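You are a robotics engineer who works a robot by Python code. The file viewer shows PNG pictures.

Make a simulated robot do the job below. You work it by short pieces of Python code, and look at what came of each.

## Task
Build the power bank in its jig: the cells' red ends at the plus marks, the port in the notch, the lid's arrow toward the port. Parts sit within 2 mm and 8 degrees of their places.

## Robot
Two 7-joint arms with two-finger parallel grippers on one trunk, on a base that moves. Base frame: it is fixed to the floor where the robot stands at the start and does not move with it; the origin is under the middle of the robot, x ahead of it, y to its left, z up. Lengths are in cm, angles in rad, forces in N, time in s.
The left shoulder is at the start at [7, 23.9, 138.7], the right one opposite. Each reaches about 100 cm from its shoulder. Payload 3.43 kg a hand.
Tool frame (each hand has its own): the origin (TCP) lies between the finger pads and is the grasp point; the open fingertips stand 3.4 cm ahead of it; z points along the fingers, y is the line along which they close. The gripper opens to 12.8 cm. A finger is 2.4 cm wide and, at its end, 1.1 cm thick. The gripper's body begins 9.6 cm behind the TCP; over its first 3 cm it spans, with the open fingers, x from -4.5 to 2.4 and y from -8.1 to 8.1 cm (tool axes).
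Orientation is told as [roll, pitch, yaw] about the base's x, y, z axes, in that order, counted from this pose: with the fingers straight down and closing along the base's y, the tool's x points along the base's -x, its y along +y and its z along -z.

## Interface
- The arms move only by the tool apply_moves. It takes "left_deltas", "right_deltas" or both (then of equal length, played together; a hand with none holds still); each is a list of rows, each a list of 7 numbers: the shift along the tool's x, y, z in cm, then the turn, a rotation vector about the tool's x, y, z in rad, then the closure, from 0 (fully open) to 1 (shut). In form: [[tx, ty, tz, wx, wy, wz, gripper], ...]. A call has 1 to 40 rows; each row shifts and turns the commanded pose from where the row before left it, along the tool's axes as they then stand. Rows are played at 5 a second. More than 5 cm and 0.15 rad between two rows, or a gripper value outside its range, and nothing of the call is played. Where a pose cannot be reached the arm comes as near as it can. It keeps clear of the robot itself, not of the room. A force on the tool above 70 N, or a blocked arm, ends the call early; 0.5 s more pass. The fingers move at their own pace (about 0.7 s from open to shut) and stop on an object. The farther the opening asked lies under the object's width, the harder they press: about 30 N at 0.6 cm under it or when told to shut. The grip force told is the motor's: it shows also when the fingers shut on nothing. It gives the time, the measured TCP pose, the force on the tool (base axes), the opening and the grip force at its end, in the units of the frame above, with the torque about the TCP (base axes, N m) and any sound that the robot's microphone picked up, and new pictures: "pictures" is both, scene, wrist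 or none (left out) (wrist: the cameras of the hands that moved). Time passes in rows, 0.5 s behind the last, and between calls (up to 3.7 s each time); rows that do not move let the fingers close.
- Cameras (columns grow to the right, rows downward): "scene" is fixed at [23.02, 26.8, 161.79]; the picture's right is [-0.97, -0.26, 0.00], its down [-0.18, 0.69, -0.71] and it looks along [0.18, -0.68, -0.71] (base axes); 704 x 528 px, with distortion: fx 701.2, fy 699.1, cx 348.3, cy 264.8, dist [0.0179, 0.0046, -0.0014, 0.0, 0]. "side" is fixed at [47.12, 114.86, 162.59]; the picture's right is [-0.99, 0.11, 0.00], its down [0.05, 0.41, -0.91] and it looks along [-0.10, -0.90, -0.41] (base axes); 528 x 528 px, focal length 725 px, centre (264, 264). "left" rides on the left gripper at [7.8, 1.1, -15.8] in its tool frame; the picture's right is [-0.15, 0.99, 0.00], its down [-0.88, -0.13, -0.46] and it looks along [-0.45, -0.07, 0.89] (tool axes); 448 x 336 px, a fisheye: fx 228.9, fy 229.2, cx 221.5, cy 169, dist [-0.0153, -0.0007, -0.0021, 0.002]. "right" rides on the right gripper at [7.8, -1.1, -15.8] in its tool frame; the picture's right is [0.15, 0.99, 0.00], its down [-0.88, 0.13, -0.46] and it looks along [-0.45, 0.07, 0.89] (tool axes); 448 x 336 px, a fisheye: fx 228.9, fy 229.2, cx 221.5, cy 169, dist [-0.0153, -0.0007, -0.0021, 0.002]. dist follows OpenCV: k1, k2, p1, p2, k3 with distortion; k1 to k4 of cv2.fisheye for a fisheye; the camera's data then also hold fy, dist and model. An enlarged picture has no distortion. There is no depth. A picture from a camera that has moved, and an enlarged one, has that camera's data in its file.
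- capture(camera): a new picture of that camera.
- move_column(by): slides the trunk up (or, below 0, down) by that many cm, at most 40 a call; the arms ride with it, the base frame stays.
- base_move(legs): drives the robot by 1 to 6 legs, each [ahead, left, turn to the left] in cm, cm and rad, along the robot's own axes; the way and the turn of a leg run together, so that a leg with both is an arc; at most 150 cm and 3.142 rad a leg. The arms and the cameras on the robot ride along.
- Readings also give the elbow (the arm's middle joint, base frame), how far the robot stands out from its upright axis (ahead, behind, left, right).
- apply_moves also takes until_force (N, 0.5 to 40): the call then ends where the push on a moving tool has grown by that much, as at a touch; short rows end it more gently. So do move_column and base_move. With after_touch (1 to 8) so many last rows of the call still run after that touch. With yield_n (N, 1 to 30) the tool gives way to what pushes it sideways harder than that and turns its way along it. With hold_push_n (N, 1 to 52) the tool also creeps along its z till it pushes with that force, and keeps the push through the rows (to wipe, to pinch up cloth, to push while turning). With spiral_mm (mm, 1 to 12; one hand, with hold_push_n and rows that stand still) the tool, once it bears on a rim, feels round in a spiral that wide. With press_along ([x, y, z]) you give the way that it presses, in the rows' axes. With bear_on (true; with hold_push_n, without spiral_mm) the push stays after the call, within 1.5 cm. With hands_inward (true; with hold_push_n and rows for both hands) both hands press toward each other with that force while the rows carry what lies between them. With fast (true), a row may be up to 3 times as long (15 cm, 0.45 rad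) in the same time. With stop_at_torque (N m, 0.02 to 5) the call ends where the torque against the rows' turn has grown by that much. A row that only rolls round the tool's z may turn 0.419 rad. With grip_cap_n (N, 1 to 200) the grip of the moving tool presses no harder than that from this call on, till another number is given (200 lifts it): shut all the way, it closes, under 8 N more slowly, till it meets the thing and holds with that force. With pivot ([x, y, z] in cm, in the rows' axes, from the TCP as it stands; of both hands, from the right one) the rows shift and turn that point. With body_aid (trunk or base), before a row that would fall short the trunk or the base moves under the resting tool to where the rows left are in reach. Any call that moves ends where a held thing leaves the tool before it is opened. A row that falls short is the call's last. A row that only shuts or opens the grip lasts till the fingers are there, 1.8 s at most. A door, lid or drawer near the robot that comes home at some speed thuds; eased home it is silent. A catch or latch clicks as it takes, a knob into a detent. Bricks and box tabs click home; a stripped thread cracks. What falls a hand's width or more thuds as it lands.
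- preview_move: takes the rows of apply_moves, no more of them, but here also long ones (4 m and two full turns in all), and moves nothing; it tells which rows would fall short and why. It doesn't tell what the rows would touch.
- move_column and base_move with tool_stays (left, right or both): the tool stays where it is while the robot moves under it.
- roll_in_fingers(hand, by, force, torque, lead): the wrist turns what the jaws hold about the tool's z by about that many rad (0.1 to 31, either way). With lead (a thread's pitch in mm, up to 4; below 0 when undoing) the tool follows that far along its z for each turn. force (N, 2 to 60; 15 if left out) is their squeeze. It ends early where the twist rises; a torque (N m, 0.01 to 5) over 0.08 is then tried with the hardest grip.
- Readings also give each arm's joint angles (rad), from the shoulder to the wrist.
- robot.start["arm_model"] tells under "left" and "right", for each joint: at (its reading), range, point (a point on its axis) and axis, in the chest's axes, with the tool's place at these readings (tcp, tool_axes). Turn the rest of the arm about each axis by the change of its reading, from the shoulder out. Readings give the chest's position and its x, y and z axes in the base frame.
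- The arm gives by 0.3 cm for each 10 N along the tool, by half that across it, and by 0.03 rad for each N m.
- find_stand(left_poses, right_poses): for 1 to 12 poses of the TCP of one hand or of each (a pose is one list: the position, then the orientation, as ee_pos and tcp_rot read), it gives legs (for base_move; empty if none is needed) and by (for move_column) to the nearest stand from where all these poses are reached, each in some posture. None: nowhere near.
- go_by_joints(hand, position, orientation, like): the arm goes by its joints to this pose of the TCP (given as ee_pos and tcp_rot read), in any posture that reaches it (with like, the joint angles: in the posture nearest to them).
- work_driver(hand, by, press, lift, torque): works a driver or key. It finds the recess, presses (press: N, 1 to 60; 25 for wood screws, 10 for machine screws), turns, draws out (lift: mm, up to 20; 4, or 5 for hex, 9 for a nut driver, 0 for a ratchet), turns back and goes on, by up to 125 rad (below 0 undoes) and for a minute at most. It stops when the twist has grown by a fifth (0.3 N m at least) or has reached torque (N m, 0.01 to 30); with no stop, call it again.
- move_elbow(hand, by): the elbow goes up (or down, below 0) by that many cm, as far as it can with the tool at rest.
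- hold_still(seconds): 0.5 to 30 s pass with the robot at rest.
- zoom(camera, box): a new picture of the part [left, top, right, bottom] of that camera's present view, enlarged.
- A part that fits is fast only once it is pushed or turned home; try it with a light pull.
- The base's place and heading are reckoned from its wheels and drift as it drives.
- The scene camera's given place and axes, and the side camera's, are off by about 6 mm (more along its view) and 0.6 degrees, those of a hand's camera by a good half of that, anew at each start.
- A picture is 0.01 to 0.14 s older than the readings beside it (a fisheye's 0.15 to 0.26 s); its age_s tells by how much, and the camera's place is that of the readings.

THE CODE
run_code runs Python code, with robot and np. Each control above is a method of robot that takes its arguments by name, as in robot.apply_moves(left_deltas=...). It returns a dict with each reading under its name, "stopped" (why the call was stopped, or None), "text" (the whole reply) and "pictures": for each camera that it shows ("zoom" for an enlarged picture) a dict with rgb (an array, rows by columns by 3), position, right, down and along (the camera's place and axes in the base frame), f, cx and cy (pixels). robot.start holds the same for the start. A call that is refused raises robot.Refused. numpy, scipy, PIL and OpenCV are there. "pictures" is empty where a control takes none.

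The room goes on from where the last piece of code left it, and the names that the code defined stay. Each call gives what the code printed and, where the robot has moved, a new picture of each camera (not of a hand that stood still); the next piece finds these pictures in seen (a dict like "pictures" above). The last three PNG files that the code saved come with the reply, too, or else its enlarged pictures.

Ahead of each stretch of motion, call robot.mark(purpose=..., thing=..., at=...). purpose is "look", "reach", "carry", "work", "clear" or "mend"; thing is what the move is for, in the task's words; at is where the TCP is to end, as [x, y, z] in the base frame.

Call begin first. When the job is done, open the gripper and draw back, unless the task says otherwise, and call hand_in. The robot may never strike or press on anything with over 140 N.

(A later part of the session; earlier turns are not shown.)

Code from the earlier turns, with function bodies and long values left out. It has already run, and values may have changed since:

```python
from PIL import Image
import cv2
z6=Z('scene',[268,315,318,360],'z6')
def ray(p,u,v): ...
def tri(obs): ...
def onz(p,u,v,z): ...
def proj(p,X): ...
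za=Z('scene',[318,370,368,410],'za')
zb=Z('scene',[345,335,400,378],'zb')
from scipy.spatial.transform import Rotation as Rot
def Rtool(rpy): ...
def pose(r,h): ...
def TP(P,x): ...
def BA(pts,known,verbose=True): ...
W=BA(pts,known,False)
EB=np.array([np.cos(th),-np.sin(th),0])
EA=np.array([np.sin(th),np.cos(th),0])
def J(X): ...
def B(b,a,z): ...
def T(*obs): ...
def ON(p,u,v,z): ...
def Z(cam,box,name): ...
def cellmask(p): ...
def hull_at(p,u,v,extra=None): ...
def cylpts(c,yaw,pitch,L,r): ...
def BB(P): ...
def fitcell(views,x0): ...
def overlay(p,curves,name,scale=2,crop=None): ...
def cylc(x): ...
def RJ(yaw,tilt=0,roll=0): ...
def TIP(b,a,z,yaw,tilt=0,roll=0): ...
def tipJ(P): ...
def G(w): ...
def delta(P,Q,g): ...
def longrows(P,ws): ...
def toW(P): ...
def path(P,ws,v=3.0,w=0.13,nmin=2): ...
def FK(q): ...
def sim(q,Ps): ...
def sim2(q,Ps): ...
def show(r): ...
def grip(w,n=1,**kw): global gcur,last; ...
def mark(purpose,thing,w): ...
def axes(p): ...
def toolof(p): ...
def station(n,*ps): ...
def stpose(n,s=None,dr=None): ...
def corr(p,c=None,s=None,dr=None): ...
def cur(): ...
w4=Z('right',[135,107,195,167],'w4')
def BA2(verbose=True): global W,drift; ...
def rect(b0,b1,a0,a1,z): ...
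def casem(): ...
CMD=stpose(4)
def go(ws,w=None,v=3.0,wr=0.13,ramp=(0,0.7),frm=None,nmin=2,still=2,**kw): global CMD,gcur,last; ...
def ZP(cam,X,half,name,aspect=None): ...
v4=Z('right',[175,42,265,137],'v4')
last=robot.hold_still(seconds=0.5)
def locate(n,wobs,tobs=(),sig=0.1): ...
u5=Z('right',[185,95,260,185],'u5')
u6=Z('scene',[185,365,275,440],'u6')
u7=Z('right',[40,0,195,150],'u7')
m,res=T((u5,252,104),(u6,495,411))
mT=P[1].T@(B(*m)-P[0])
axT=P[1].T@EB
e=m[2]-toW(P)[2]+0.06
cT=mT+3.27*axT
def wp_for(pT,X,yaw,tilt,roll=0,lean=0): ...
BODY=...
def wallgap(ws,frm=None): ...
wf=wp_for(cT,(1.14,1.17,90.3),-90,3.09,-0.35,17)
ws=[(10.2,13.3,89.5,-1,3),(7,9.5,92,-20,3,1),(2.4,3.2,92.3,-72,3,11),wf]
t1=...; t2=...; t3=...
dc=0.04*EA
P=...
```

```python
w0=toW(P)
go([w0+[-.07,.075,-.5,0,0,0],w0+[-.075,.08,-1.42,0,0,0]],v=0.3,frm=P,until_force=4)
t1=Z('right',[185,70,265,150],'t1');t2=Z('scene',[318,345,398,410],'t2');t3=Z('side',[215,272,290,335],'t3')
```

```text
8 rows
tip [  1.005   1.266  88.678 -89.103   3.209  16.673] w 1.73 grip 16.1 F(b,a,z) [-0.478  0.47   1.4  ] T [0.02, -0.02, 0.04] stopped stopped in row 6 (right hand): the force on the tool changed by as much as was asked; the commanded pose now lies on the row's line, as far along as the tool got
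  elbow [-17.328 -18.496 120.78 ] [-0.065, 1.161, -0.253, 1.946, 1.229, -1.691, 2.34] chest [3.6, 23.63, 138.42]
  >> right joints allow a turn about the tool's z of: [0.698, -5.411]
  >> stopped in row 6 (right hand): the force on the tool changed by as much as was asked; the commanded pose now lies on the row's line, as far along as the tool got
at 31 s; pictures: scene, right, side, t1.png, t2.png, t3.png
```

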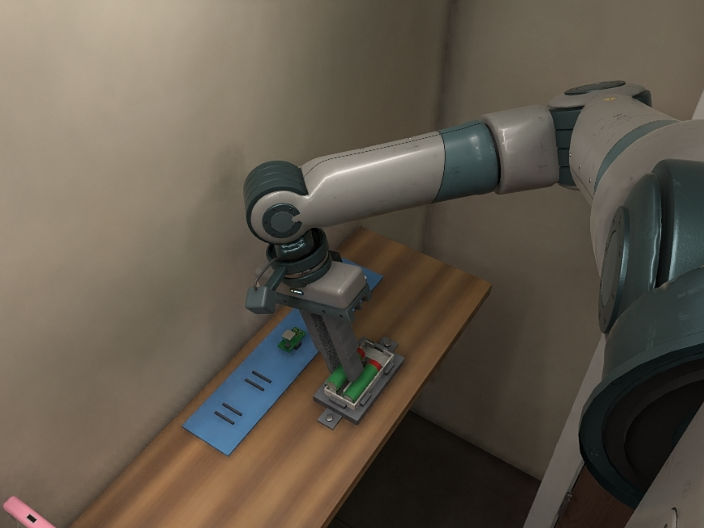

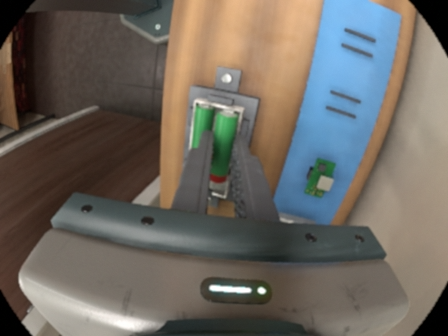

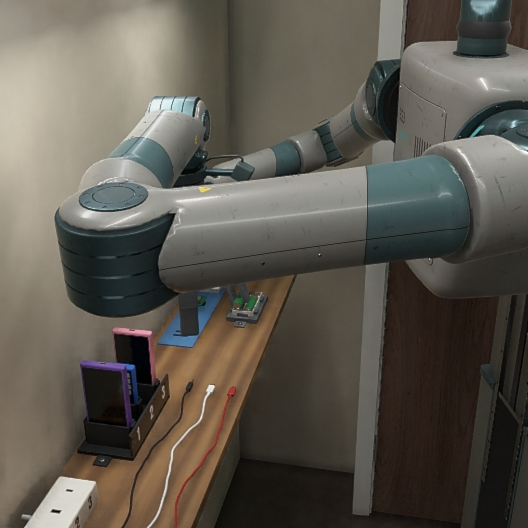

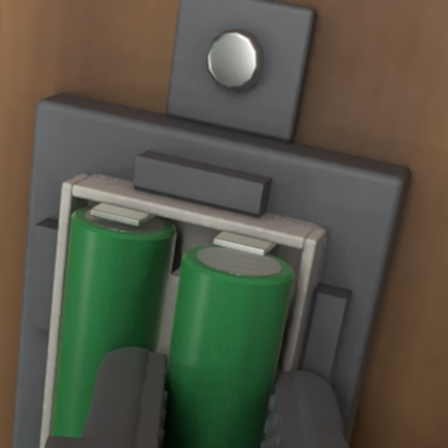

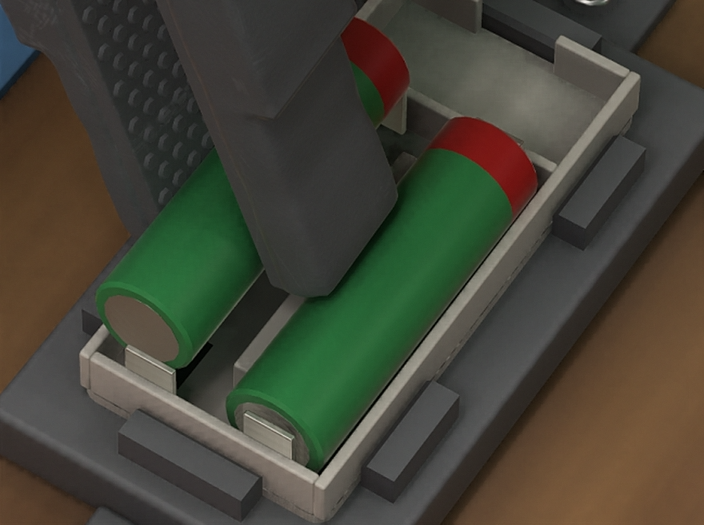

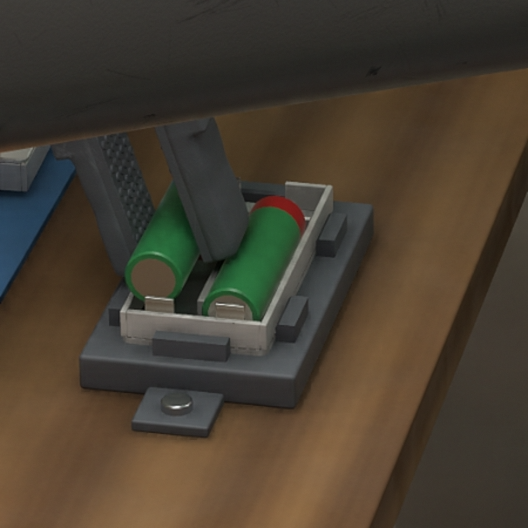

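```python
station(9,t1)
print('minus',T((t2,142,328),(t3,153,279)))
P=locate(9,[(t1,233,60,W['screwN']),(t1,63,181,W['c_x-y+']+dc),(t1,319,238,W['c_x+y+']+dc)],[(t2,142,328,mT),(t3,153,279,mT)])
print(J(TP(P,mT)),J(TP(P,mT+6.5*axT)),proj(corr(t1),TP(P,mT)),T((t2,142,328),(t3,153,279),(t1,239,262)))
for x in([1.2,-.87,3.4],[1.2,-1.97,3.4],[1.2,.87,3.4],[1.2,1.97,3.4]): print(J(TP(P,x)))
t4=Z('scene',[318,366,362,400],'t4');t5=Z('scene',[348,338,392,372],'t5');t6=Z('right',[208,88,252,132],'t6')
```

```text
minus (array([ 1.32 ,  4.527, 89.396]), [0.0, 0.0])
loc [  1.168   1.339  88.913 -89.109   3.037  16.586] d [ 0.208 -0.06   0.096] res [ 1.  -0.3  0.6  0.5 -2.3 -0.   1.2  0.2  0.9  0.3  2.1 -0.6  1.  -0.  -0.3 -0.2]
[ 1.287  4.494 89.37 ] [ 1.285 -2.006 89.379] [[239.386 261.208]] (array([ 1.312,  4.512, 89.398]), [0.02, 0.02, 0.03])
[ 0.316  2.538 89.097]
[-0.739  2.538 89.411]
[ 1.984  2.537 88.601]
[ 3.038  2.537 88.288]
at 31 s; pictures: t4.png, t5.png, t6.png
```

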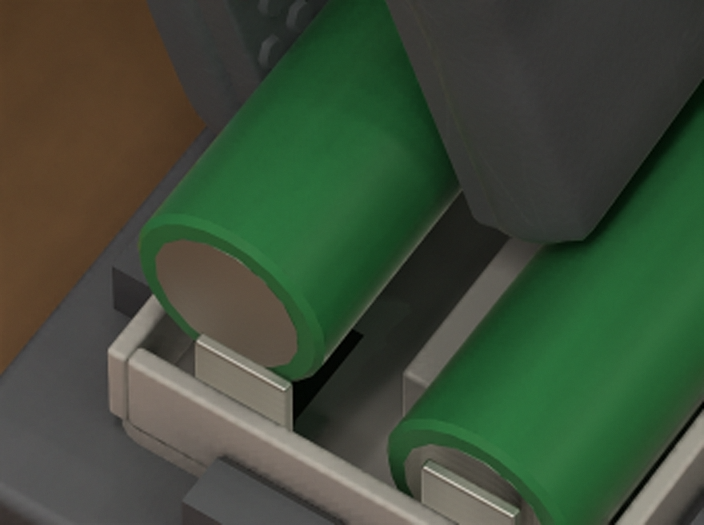

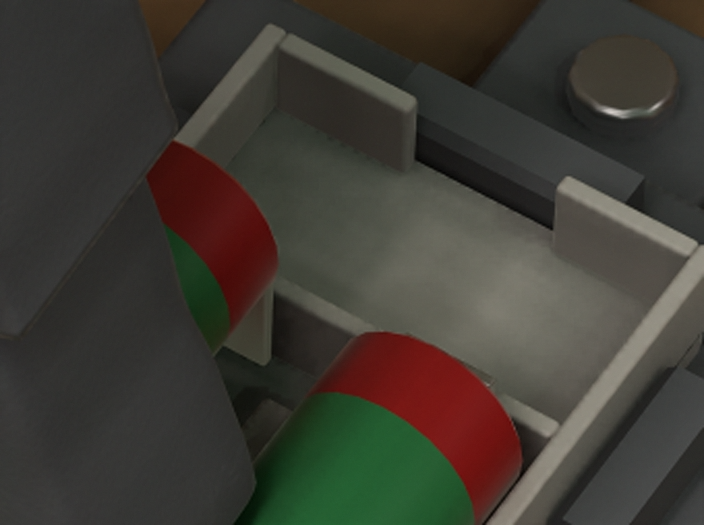

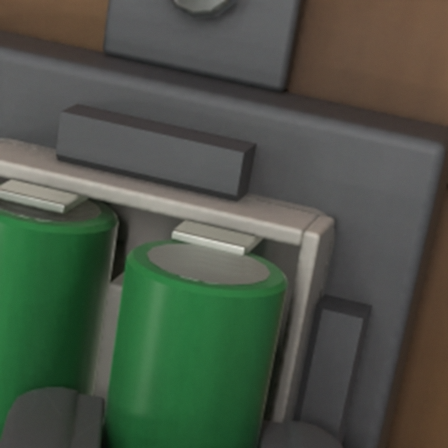

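```python
w0=toW(P)
go([w0+[-.15,-.08,0,0,0,0],w0+[-.17,-.085,-.17,0,0,0]],v=0.15,frm=P,until_force=5)
t1=Z('right',[185,70,265,150],'t1');t2=Z('scene',[318,345,398,410],'t2');t3=Z('side',[215,272,290,335],'t3')
```

```text
5 rows
tip [  0.866   1.299  88.806 -89.045   3.037  16.558] w 1.75 grip 16.4 F(b,a,z) [1.544 0.74  0.   ] T [0.02, -0.06, 0.02] stopped stopped in row 5 (right hand): the force on the tool changed by as much as was asked; the commanded pose now lies on the row's line, as far along as the tool got
  elbow [-17.626 -18.736 120.68 ] [-0.077, 1.166, -0.246, 1.955, 1.229, -1.681, 2.344] chest [3.6, 23.64, 138.42]
  >> right joints allow a turn about the tool's z of: [0.698, -5.411]
  >> stopped in row 5 (right hand): the force on the tool changed by as much as was asked; the commanded pose now lies on the row's line, as far along as the tool got
at 33 s; pictures: scene, side, t1.png, t2.png, t3.png
```

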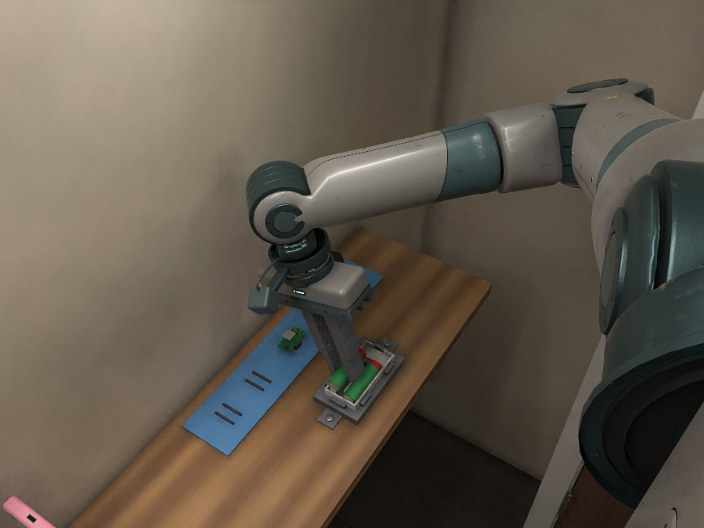

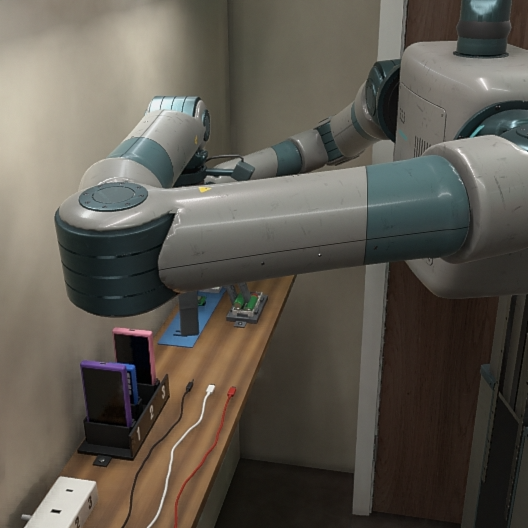

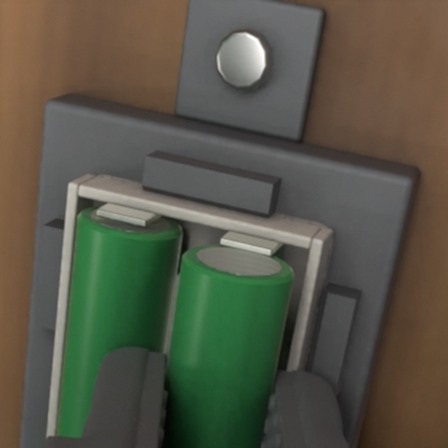

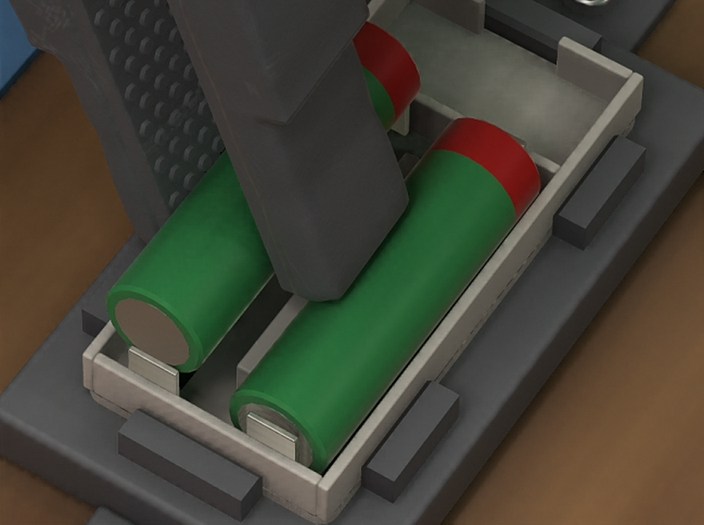

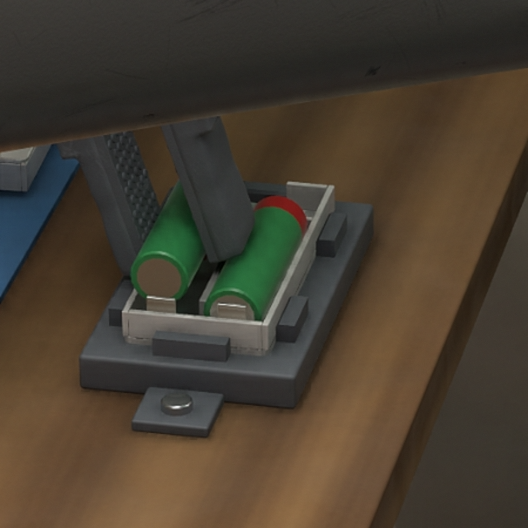

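```python
station(10,t1)
print('case corners',ON(t2,83,354,88.31),ON(t2,327,489,88.31),ON(t2,644,78,88.31))
print('minus',T((t2,153,331),(t3,159,278)))
dc=0.05*EA-0.05*EB
P=locate(10,[(t1,243,59,W['screwN']),(t1,69,181,W['c_x-y+']+dc),(t1,326,239,W['c_x+y+']+dc)],[(t2,153,331,mT),(t3,159,278,mT)])
print(J(TP(P,mT)),J(TP(P,mT+6.5*axT)),proj(corr(t1),TP(P,mT)),T((t2,153,331),(t3,159,278),(t1,239,262)))
t7=Z('side',[226,286,266,322],'t7')
def fing(P,w): return [np.array([TP(P,[x,s*y,3.4]) for x,y in[(1.2,w/2),(1.2,w/2+1.1),(-1.2,w/2+1.1),(-1.2,w/2),(1.2,w/2)]]) for s in(-1,1)]
cs=fing(P,1.75)+cylc([-1.14,1.2,88.34,np.pi/2,6.5,.92])+cylc([*J(TP(P,mT+3.25*axT)),np.pi/2,6.5,.92])
overlay(t7,cs,'o1');overlay(t2,cs,'o2')
```

```text
case corners [ 2.257  4.821 88.31 ] [-2.295  4.8   88.31 ] [-2.311 -4.702 88.31 ]
minus (array([ 1.134,  4.501, 89.435]), [0.01, 0.01])
loc [  1.004   1.318  88.927 -89.025   3.014  16.448] d [ 0.241 -0.073  0.065] res [ 0.8  0.7  1.1 -0.  -2.  -0.9  0.7  0.4  0.7  0.8  2.4 -0.7  0.7 -0.2 -0.3 -0.2]
[ 1.116  4.473 89.385] [ 1.125 -2.027 89.392] [[239.386 261.208]] (array([ 1.133,  4.486, 89.43 ]), [0.01, 0.01, 0.02])
at 33 s; pictures: t7.png, o1.png, o2.png
```

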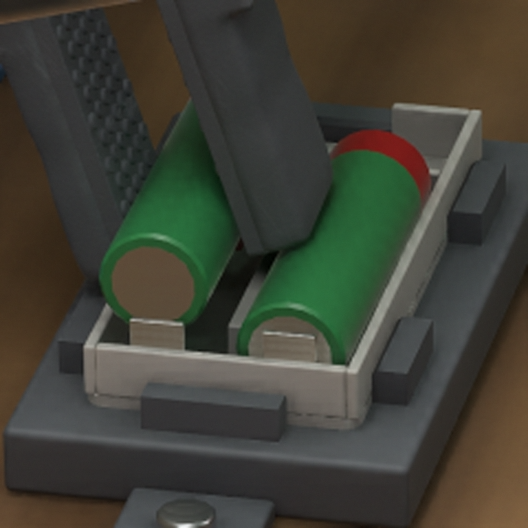

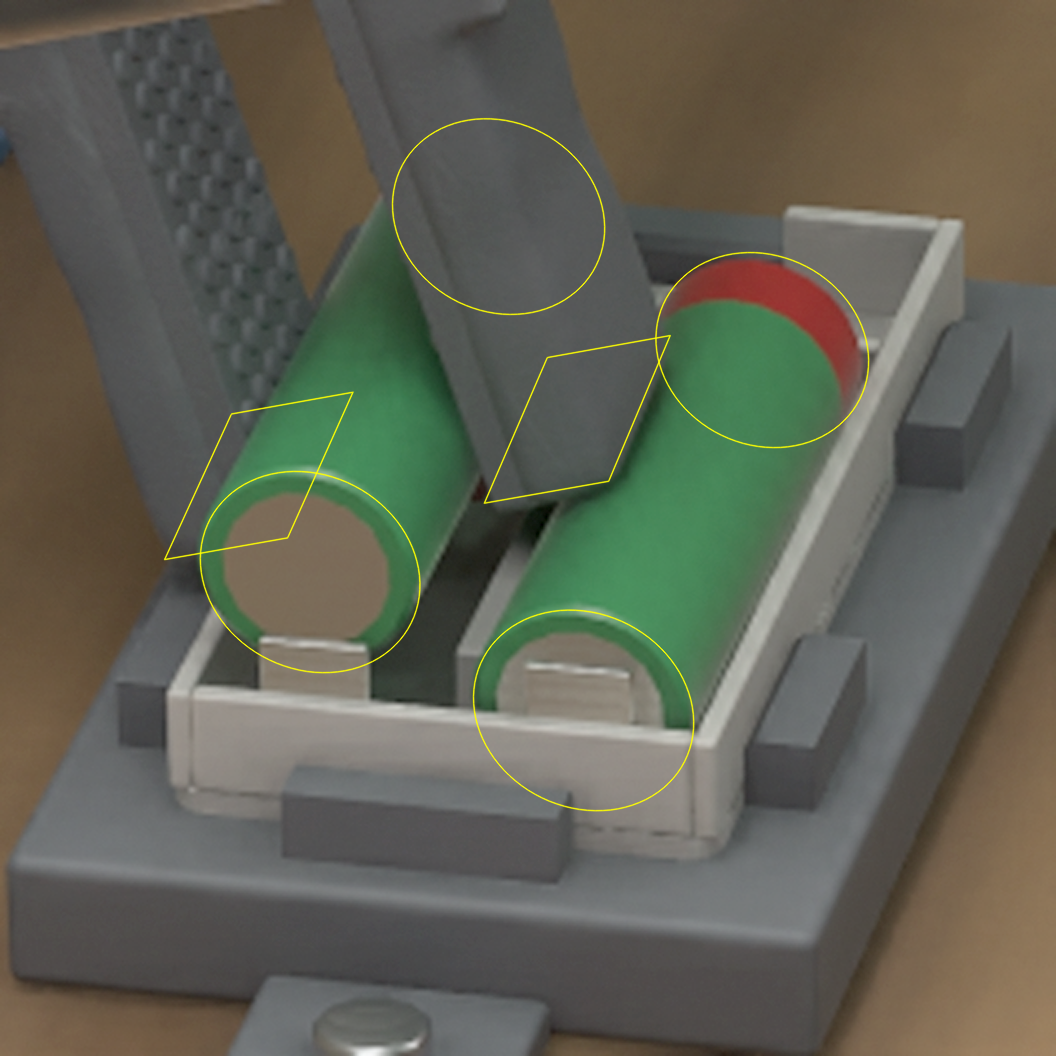

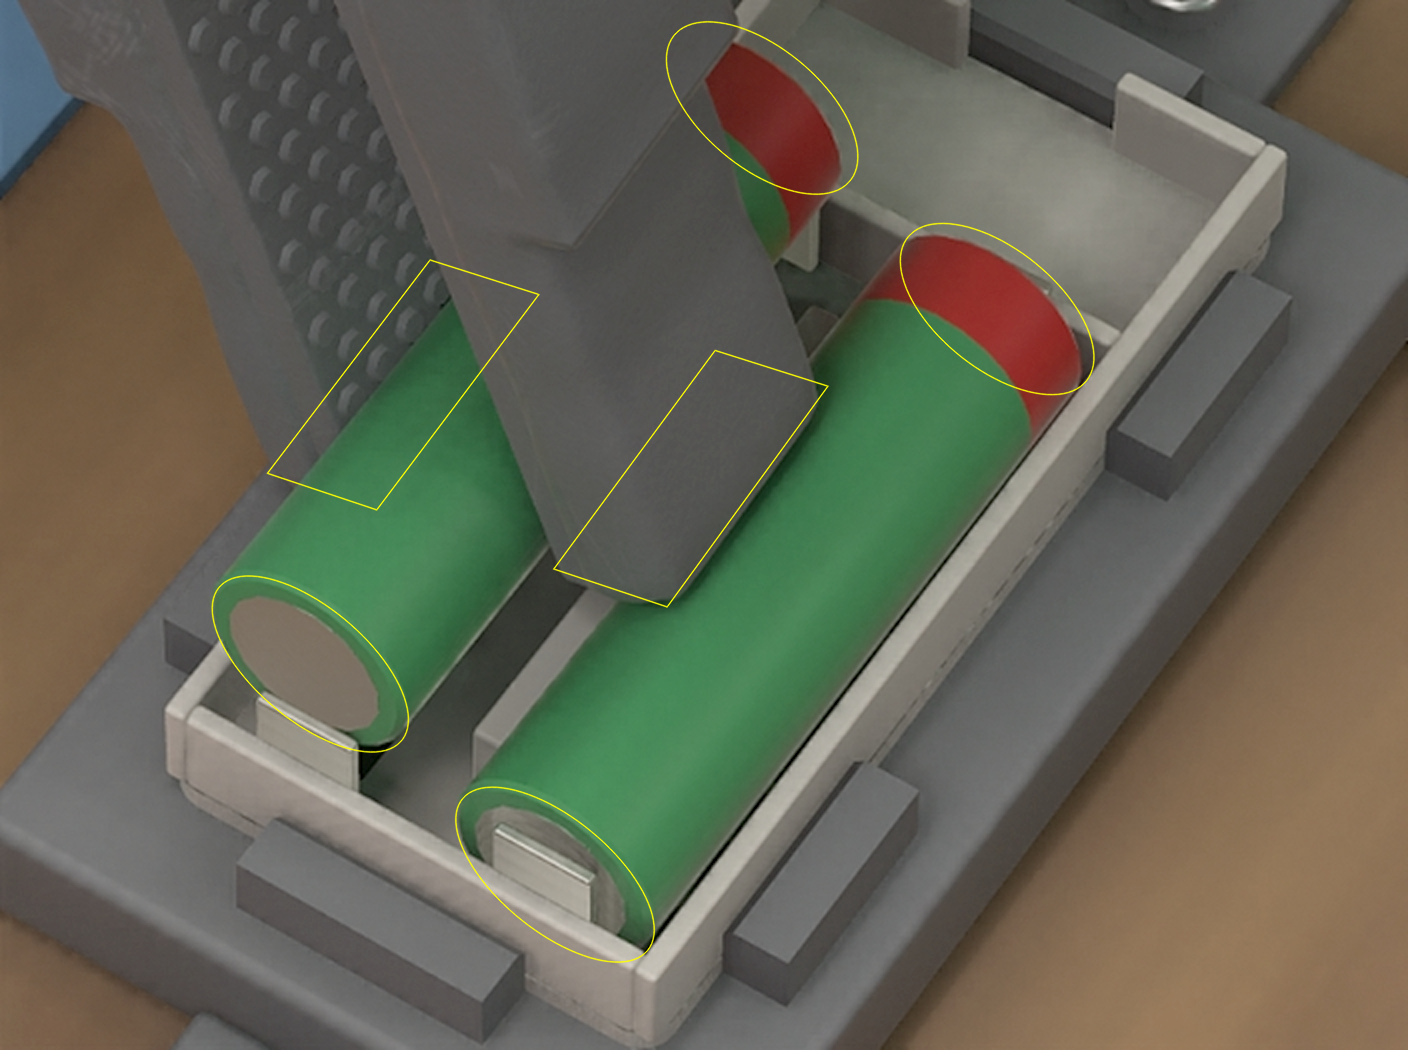

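```python
CMD=P
mark('clear','second cell',toW(P))
grip(2.6,n=2)
t1=Z('right',[175,70,285,200],'t1');t2=Z('scene',[318,345,398,410],'t2');t3=Z('side',[215,272,290,335],'t3')
```

```text
tip [  0.85    1.287  88.836 -89.103   2.807  16.616] w 2.66 grip 0.0 F(b,a,z) [0.057 0.759 1.6  ] T [-0.02, 0.01, -0.03] stopped None
  elbow [-17.626 -18.736 120.68 ] [-0.077, 1.166, -0.246, 1.953, 1.232, -1.681, 2.342] chest [3.58, 23.64, 138.42]
  >> right joints allow a turn about the tool's z of: [0.698, -5.411]
at 33 s; pictures: scene, right, side, t1.png, t2.png, t3.png
```

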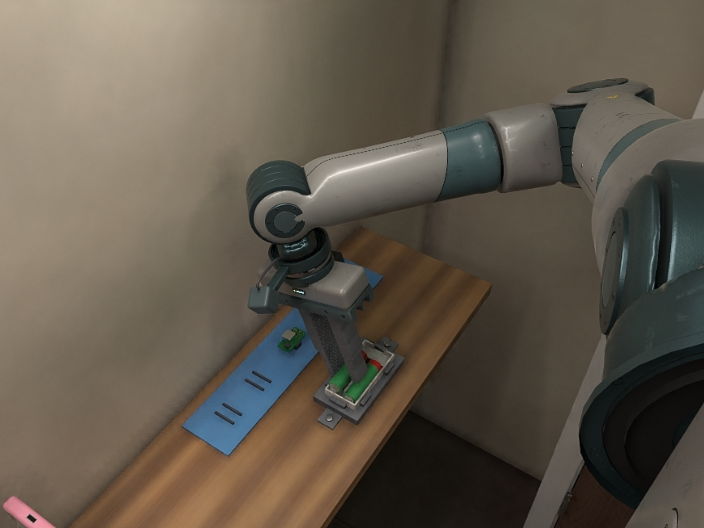

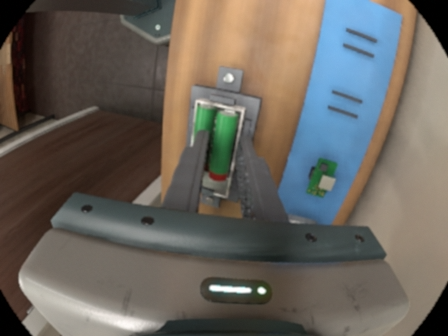

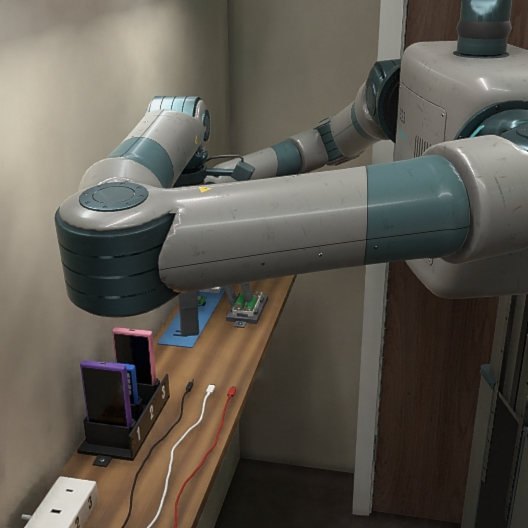

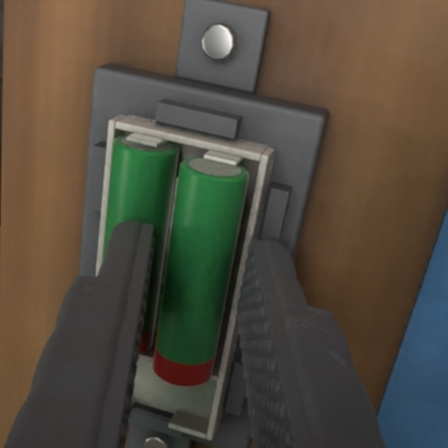

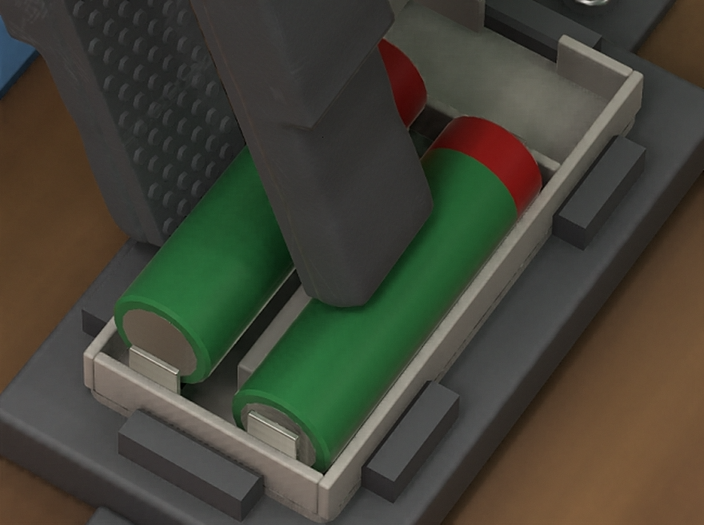

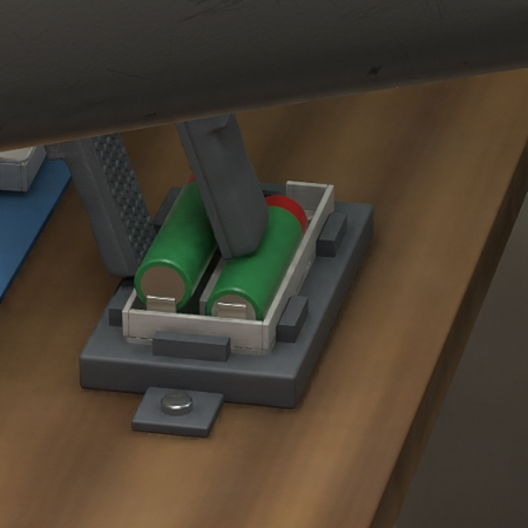

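```python
print('minus',T((t2,161,342),(t3,162,286)))
mark('work','second cell',(1.03,1.2,89.25,-90,0))
go([(1.2,1.28,90.0,-89.5,1.8,10),(1.03,1.2,90.85,-90,0,0)],w=0,v=0.7,ramp=(0.8,1.0),still=1)
w=toW(pose(last,'right'))
if abs(w[0]-.95)<.35 and abs(w[1]-1.15)<.4:
    CMD=TIP(1.03,1.2,w[2]+0.19,-90,0,0)
    go([(1.03,1.2,88.5,-90,0)],v=0.3,until_force=20,still=0)
t1=Z('right',[175,70,285,200],'t1');t2=Z('scene',[318,345,398,410],'t2');t3=Z('side',[215,272,290,335],'t3')
```

```text
minus (array([ 1.056,  4.42 , 89.12 ]), [0.02, 0.02])
5 rows
tip [  0.997   1.12   90.54  -90.134   0.115  -0.057] w 0.0 grip 23.7 F(b,a,z) [-0.281 -0.413  1.1  ] T [0.0, -0.02, 0.0] stopped None
  elbow [-21.898 -22.312 127.2  ] [-0.579, 1.293, 0.115, 2.185, 1.087, -1.332, 2.478] chest [3.58, 23.62, 138.43]
  >> right joints allow a turn about the tool's z of: [0.873, -6.283]
9 rows
tip [  1.012   1.124  89.24  -90.077  -0.      0.057] w 0.0 grip 23.0 F(b,a,z) [-0.184 -0.697  2.8  ] T [-0.02, 0.06, -0.01] stopped stopped in row 9 (right hand): the force on the tool changed by as much as was asked; the commanded pose now lies on the row's line, as far along as the tool got
  elbow [-21.628 -22.146 126.1  ] [-0.524, 1.272, 0.045, 2.155, 1.065, -1.325, 2.466] chest [3.55, 23.62, 138.4]
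  >> right joints allow a turn about the tool's z of: [1.047, -5.585]
  >> heard: snap
  >> stopped in row 9 (right hand): the force on the tool changed by as much as was asked; the commanded pose now lies on the row's line, as far along as the tool got
at 38 s; pictures: scene, right, side, t1.png, t2.png, t3.png
```

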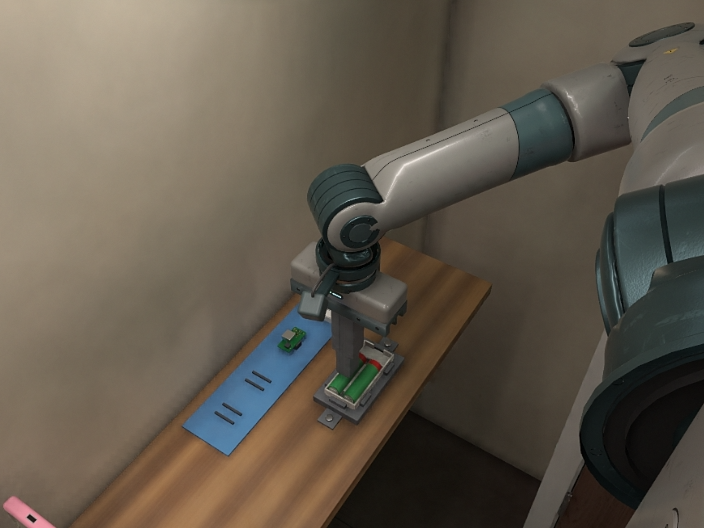

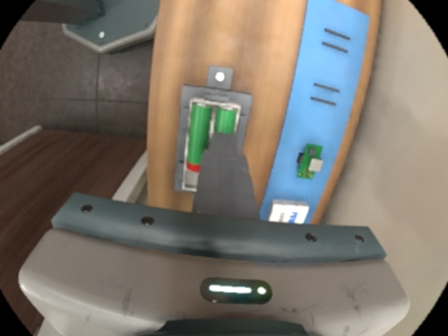

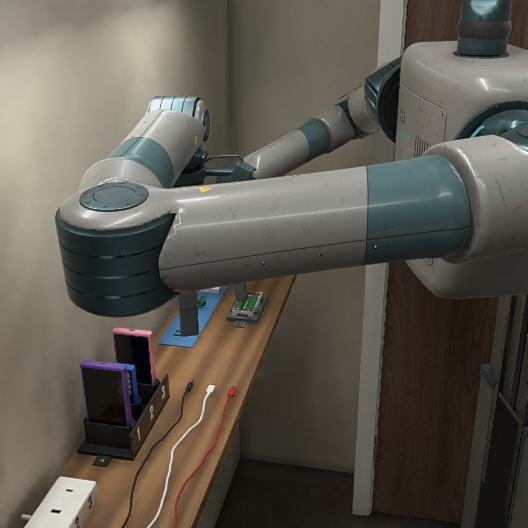

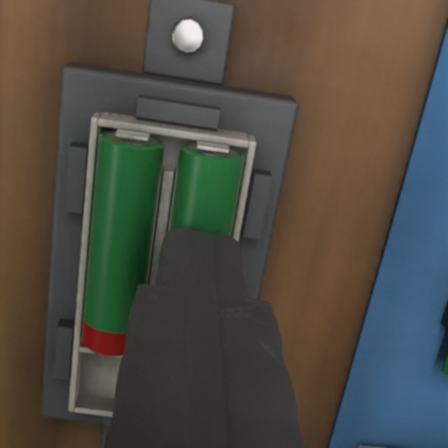

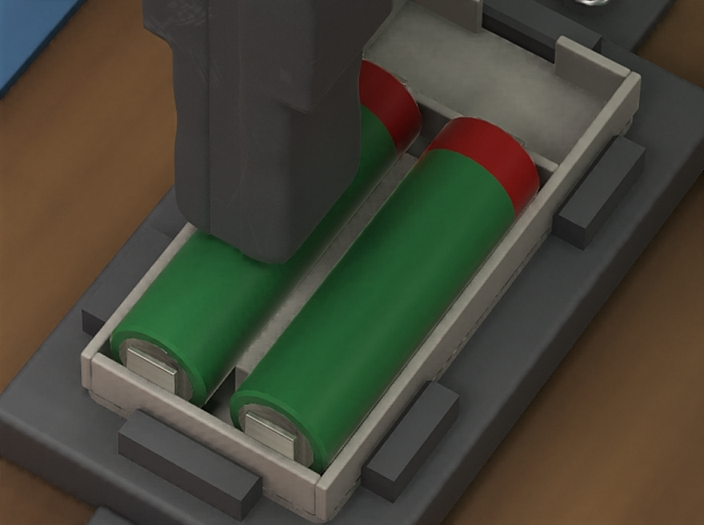

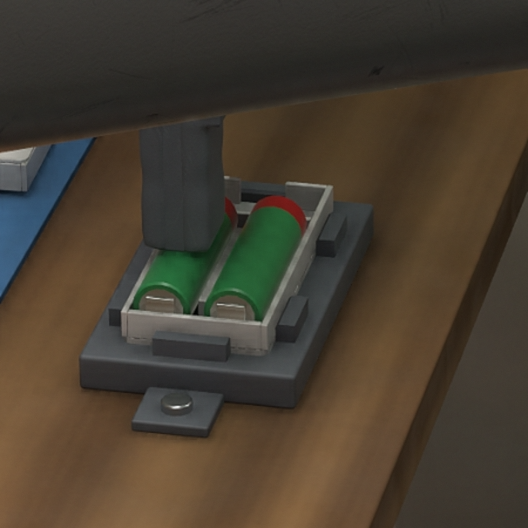

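```python
s1=Z('right',[285,135,337,187],'s1');station(11,t1,s1)
dc=0.05*EA-0.015*EB
s2=Z('scene',[268,315,318,360],'s2')
P=locate(11,[(t1,188,35,W['screwN']),(t1,92,113,W['c_x-y+']+dc),(t1,257,138,W['c_x+y+']+dc),(t1,69,411,W['c_x-y-']+dc)])
overlay(t2,fing(P,0),'o1');overlay(t3,fing(P,0),'o2')
for n in W:
    if 'port' in n: print(n,J(W[n]),proj(corr(s1),W[n]))
Image.fromarray(cv2.resize((255*(s1['rgb']/255.)**.7).astype(np.uint8),None,fx=2,fy=2,interpolation=cv2.INTER_CUBIC)).save('s1b.png')
```

```text
loc [  1.161   1.13   89.286 -90.071  -0.066   0.038] d [ 0.09  -0.097 -0.118] res [ 0.1 -0.6  0.4  1.4 -0.1  0.4 -0.1 -1.3  0.9 -1.  -1.2  0.2 -0.3 -0.2]
port_f+ [12.151  0.757 88.065] [[318.479 221.937]]
port_b+ [10.763  0.755 88.079] [[223.161 209.111]]
port_b- [10.819 -0.618 88.055] [[193.701 295.548]]
port_f- [12.232 -0.662 87.98 ] [[285.33  308.725]]
at 38 s; pictures: o1.png, o2.png, s1b.png
```

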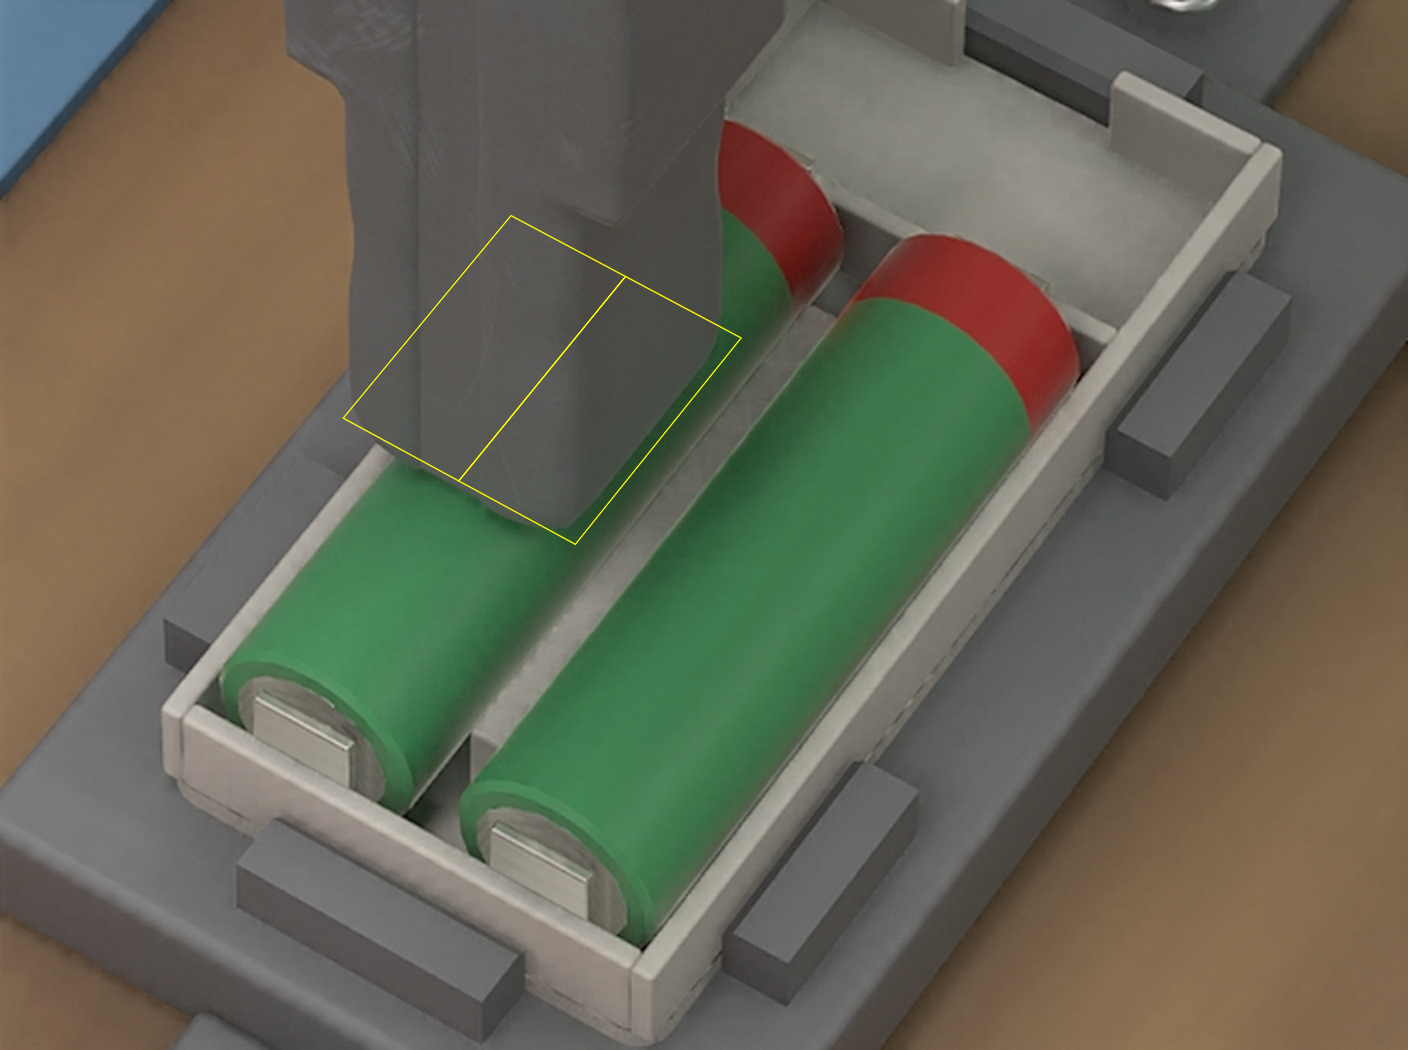

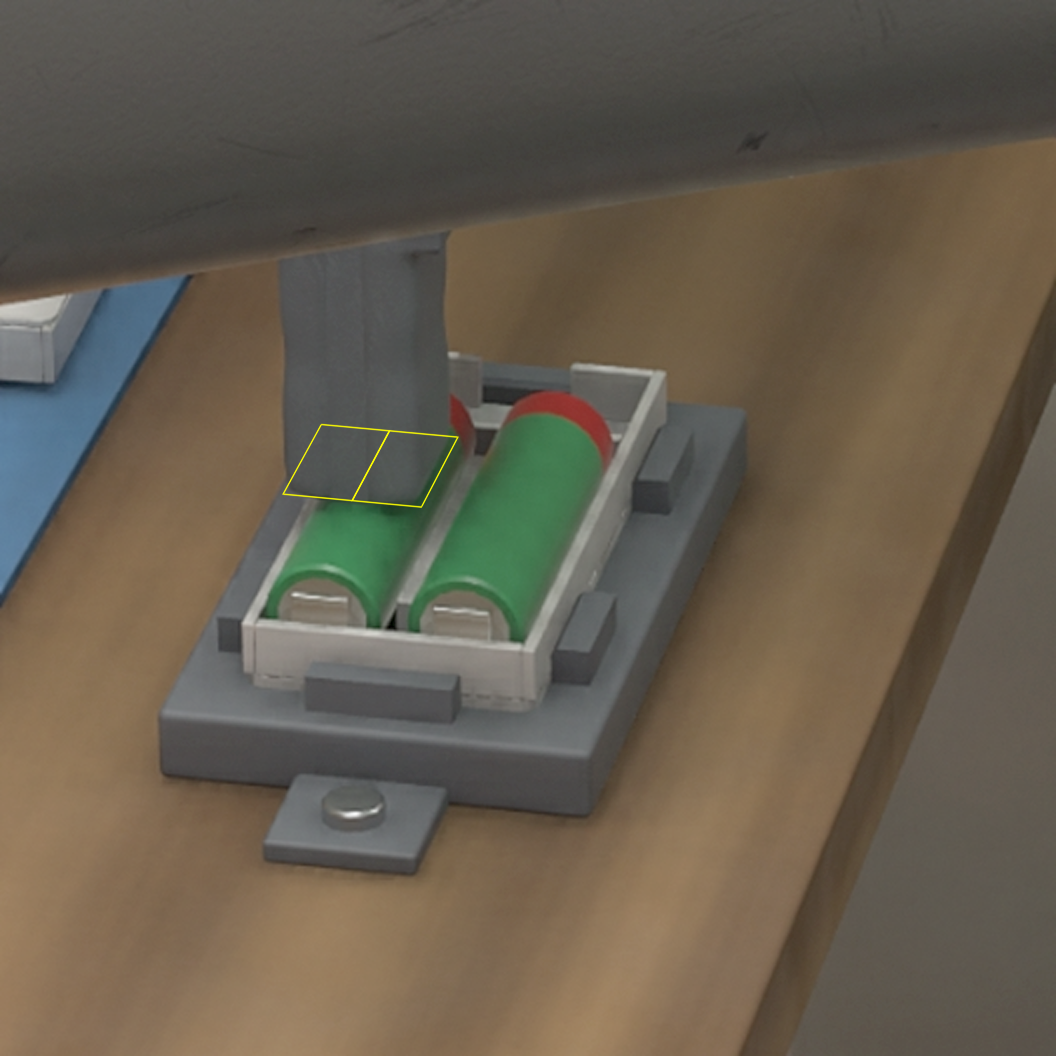

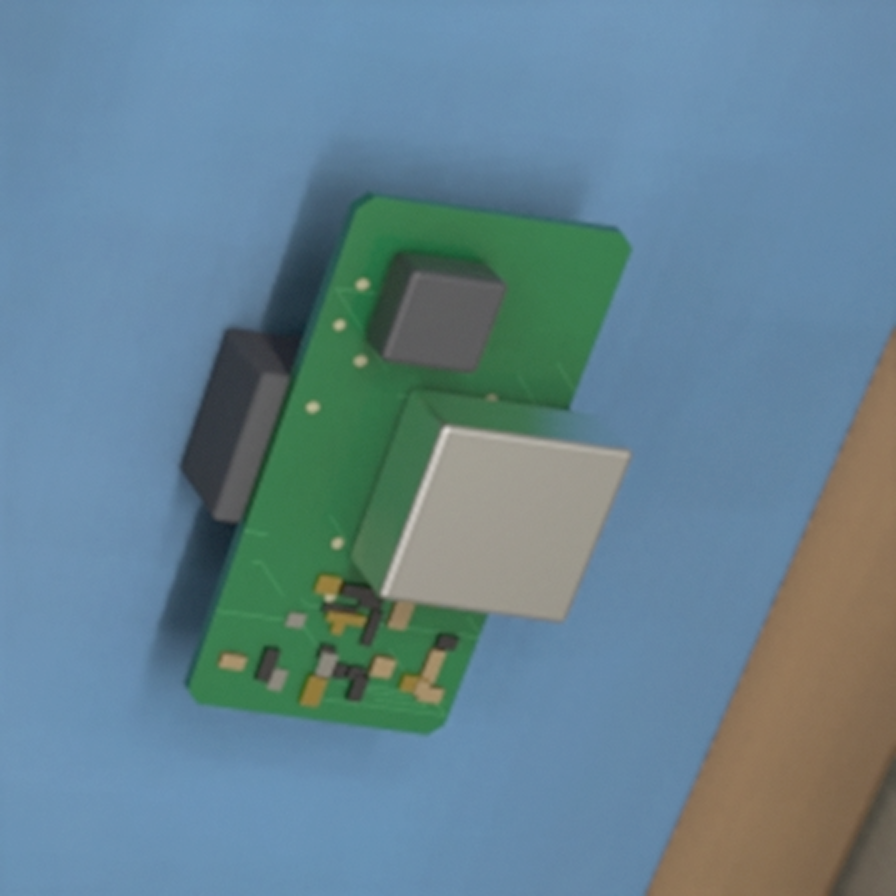

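```python
def h(u,v): return (u/2-.25,v/2-.25)
print('port f+',T((z6,220,240),(w4,273,335),(s1,*h(630,451))))
print('port b+',T((z6,312,289),(w4,275,237),(s1,*h(446,427))))
print('port b-',T((z6,382,214),(w4,168,229),(s1,*h(382,598))))
print('port f-',T((z6,290,166),(w4,168,326),(s1,*h(565,621))))
print('chip b+',T((z6,297,379),(w4,359,203),(s1,*h(416,269))))
print('chip f+',T((z6,248,356),(w4,356,257),(s1,*h(504,282))))
print('chip f-',T((z6,283,318),(w4,302,252),(s1,*h(475,371))))
print('chip b-',T((z6,330,343),(w4,304,199),(s1,*h(385,360))))
for n,o in dict(d1=((320,389),(339,189),(362,284)),d2=((341,373),(315,182),(339,325)),d3=((336,350),(296,196),(360,361)),d4=((372,336),(265,176),(313,407)),d5=((388,259),(187,204),(337,543))).items():
    print(n,T((z6,*o[0]),(w4,*o[1]),(s1,*h(*o[2]))))
zbd=87.42
print('edges s1',[ON(s1,*h(*q),zbd) for q in [(374,200),(617,232),(632,250),(445,722),(428,735),(205,705),(193,688),(357,213)]])
print('edges w4',[ON(w4,*q,zbd) for q in [(84,142),(380,178),(388,188),(384,302),(376,310),(88,280),(80,272),(74,150)]])
print('edges z6',[ON(z6,*q,zbd) for q in [(170,354),(172,362),(294,425),(306,424),(504,208),(502,198),(380,135),(369,137)]])
print('bay',ON(v4,122,314,88.25),ON(v4,302,337,88.25),ON(v4,130,214,88.31),ON(v4,188,221,88.31),ON(v4,260,233,88.31),ON(v4,320,241,88.31))
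```

```text
port f+ (array([12.146,  0.732, 88.06 ]), [0.02, 0.02, 0.04])
port b+ (array([10.757,  0.749, 88.11 ]), [0.05, 0.05, 0.04])
port b- (array([10.812, -0.636, 88.052]), [0.02, 0.02, 0.04])
port f- (array([12.231, -0.68 , 87.958]), [0.02, 0.04, 0.03])
chip b+ (array([10.232,  1.778, 87.91 ]), [0.04, 0.06, 0.04])
chip f+ (array([10.994,  1.735, 87.763]), [0.03, 0.03, 0.05])
chip f- (array([11.055,  1.02 , 87.682]), [0.01, 0.02, 0.04])
chip b- (array([10.334,  1.039, 87.738]), [0.03, 0.04, 0.05])
d1 (array([10.236,  1.419, 87.344]), [0.02, 0.03, 0.04])
d2 (array([10.172,  1.102, 87.356]), [0.02, 0.03, 0.05])
d3 (array([10.415,  0.857, 87.35 ]), [0.03, 0.03, 0.05])
d4 (array([10.205,  0.446, 87.323]), [0.02, 0.02, 0.04])
d5 (array([10.731, -0.577, 87.333]), [0.02, 0.03, 0.05])
edges s1 [array([10.047,  2.026, 87.42 ]), array([11.797,  2.048, 87.42 ]), array([11.949,  1.935, 87.42 ]), array([11.942, -1.902, 87.42 ]), array([11.854, -2.029, 87.42 ]), array([10.115, -2.027, 87.42 ]), array([ 9.982, -1.899, 87.42 ]), array([ 9.962,  1.916, 87.42 ])]
edges w4 [array([10.037, -1.847, 87.42 ]), array([ 9.994,  1.977, 87.42 ]), array([10.118,  2.088, 87.42 ]), array([11.776,  2.123, 87.42 ]), array([11.913,  2.021, 87.42 ]), array([12.014, -1.887, 87.42 ]), array([11.908, -1.989, 87.42 ]), array([10.165, -1.981, 87.42 ])]
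edges z6 [array([11.968,  2.026, 87.42 ]), array([11.877,  2.106, 87.42 ]), array([10.146,  2.063, 87.42 ]), array([10.039,  1.975, 87.42 ]), array([10.015, -1.883, 87.42 ]), array([10.123, -1.993, 87.42 ]), array([11.899, -1.977, 87.42 ]), array([11.99, -1.88, 87.42])]
bay [ 1.997 -2.411 88.25 ] [-2.033 -2.492 88.25 ] [ 1.997 -4.527 88.31 ] [ 0.781 -4.566 88.31 ] [-0.749 -4.55  88.31 ] [-2.029 -4.575 88.31 ]
at 38 s; pictures: none, as the robot has not moved
```

```python
ws=[(1.3,1.1,91,-87,0.5),(6,0.6,92.5,-28,7),(11.6,0.1,91,-2,11.5),(12.3,0.05,89.0,0.3,12)]
print(wallgap(ws,P))
mark('reach','board with the port',(12.32,0.05,87.77,0.3,12))
if wallgap(ws,P)>1.3:
    go(ws,w=2.3,frm=P,ramp=(0.2,0.6),still=4)
    q1=Z('right',[185,95,265,175],'q1');q2=Z('scene',[255,300,325,360],'q2');q3=Z('right',[95,0,280,120],'q3');station(12,q1,q3)
```

```text
2.385503172732106
20 rows
tip [12.203  0.21  88.626  0.05  12.147 -0.057] w 2.38 grip 0.0 F(b,a,z) [ 0.476 -0.154  1.1  ] T [-0.04, 0.02, 0.0] stopped None
  elbow [-17.534 -21.135 126.88 ] [-0.188, 1.328, -0.279, 1.988, 0.965, -1.115, 0.894] chest [3.59, 23.61, 138.42]
  >> right joints allow a turn about the tool's z of: [3.316, -4.014]
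at 42 s; pictures: scene, right, side, q1.png, q2.png, q3.png
```

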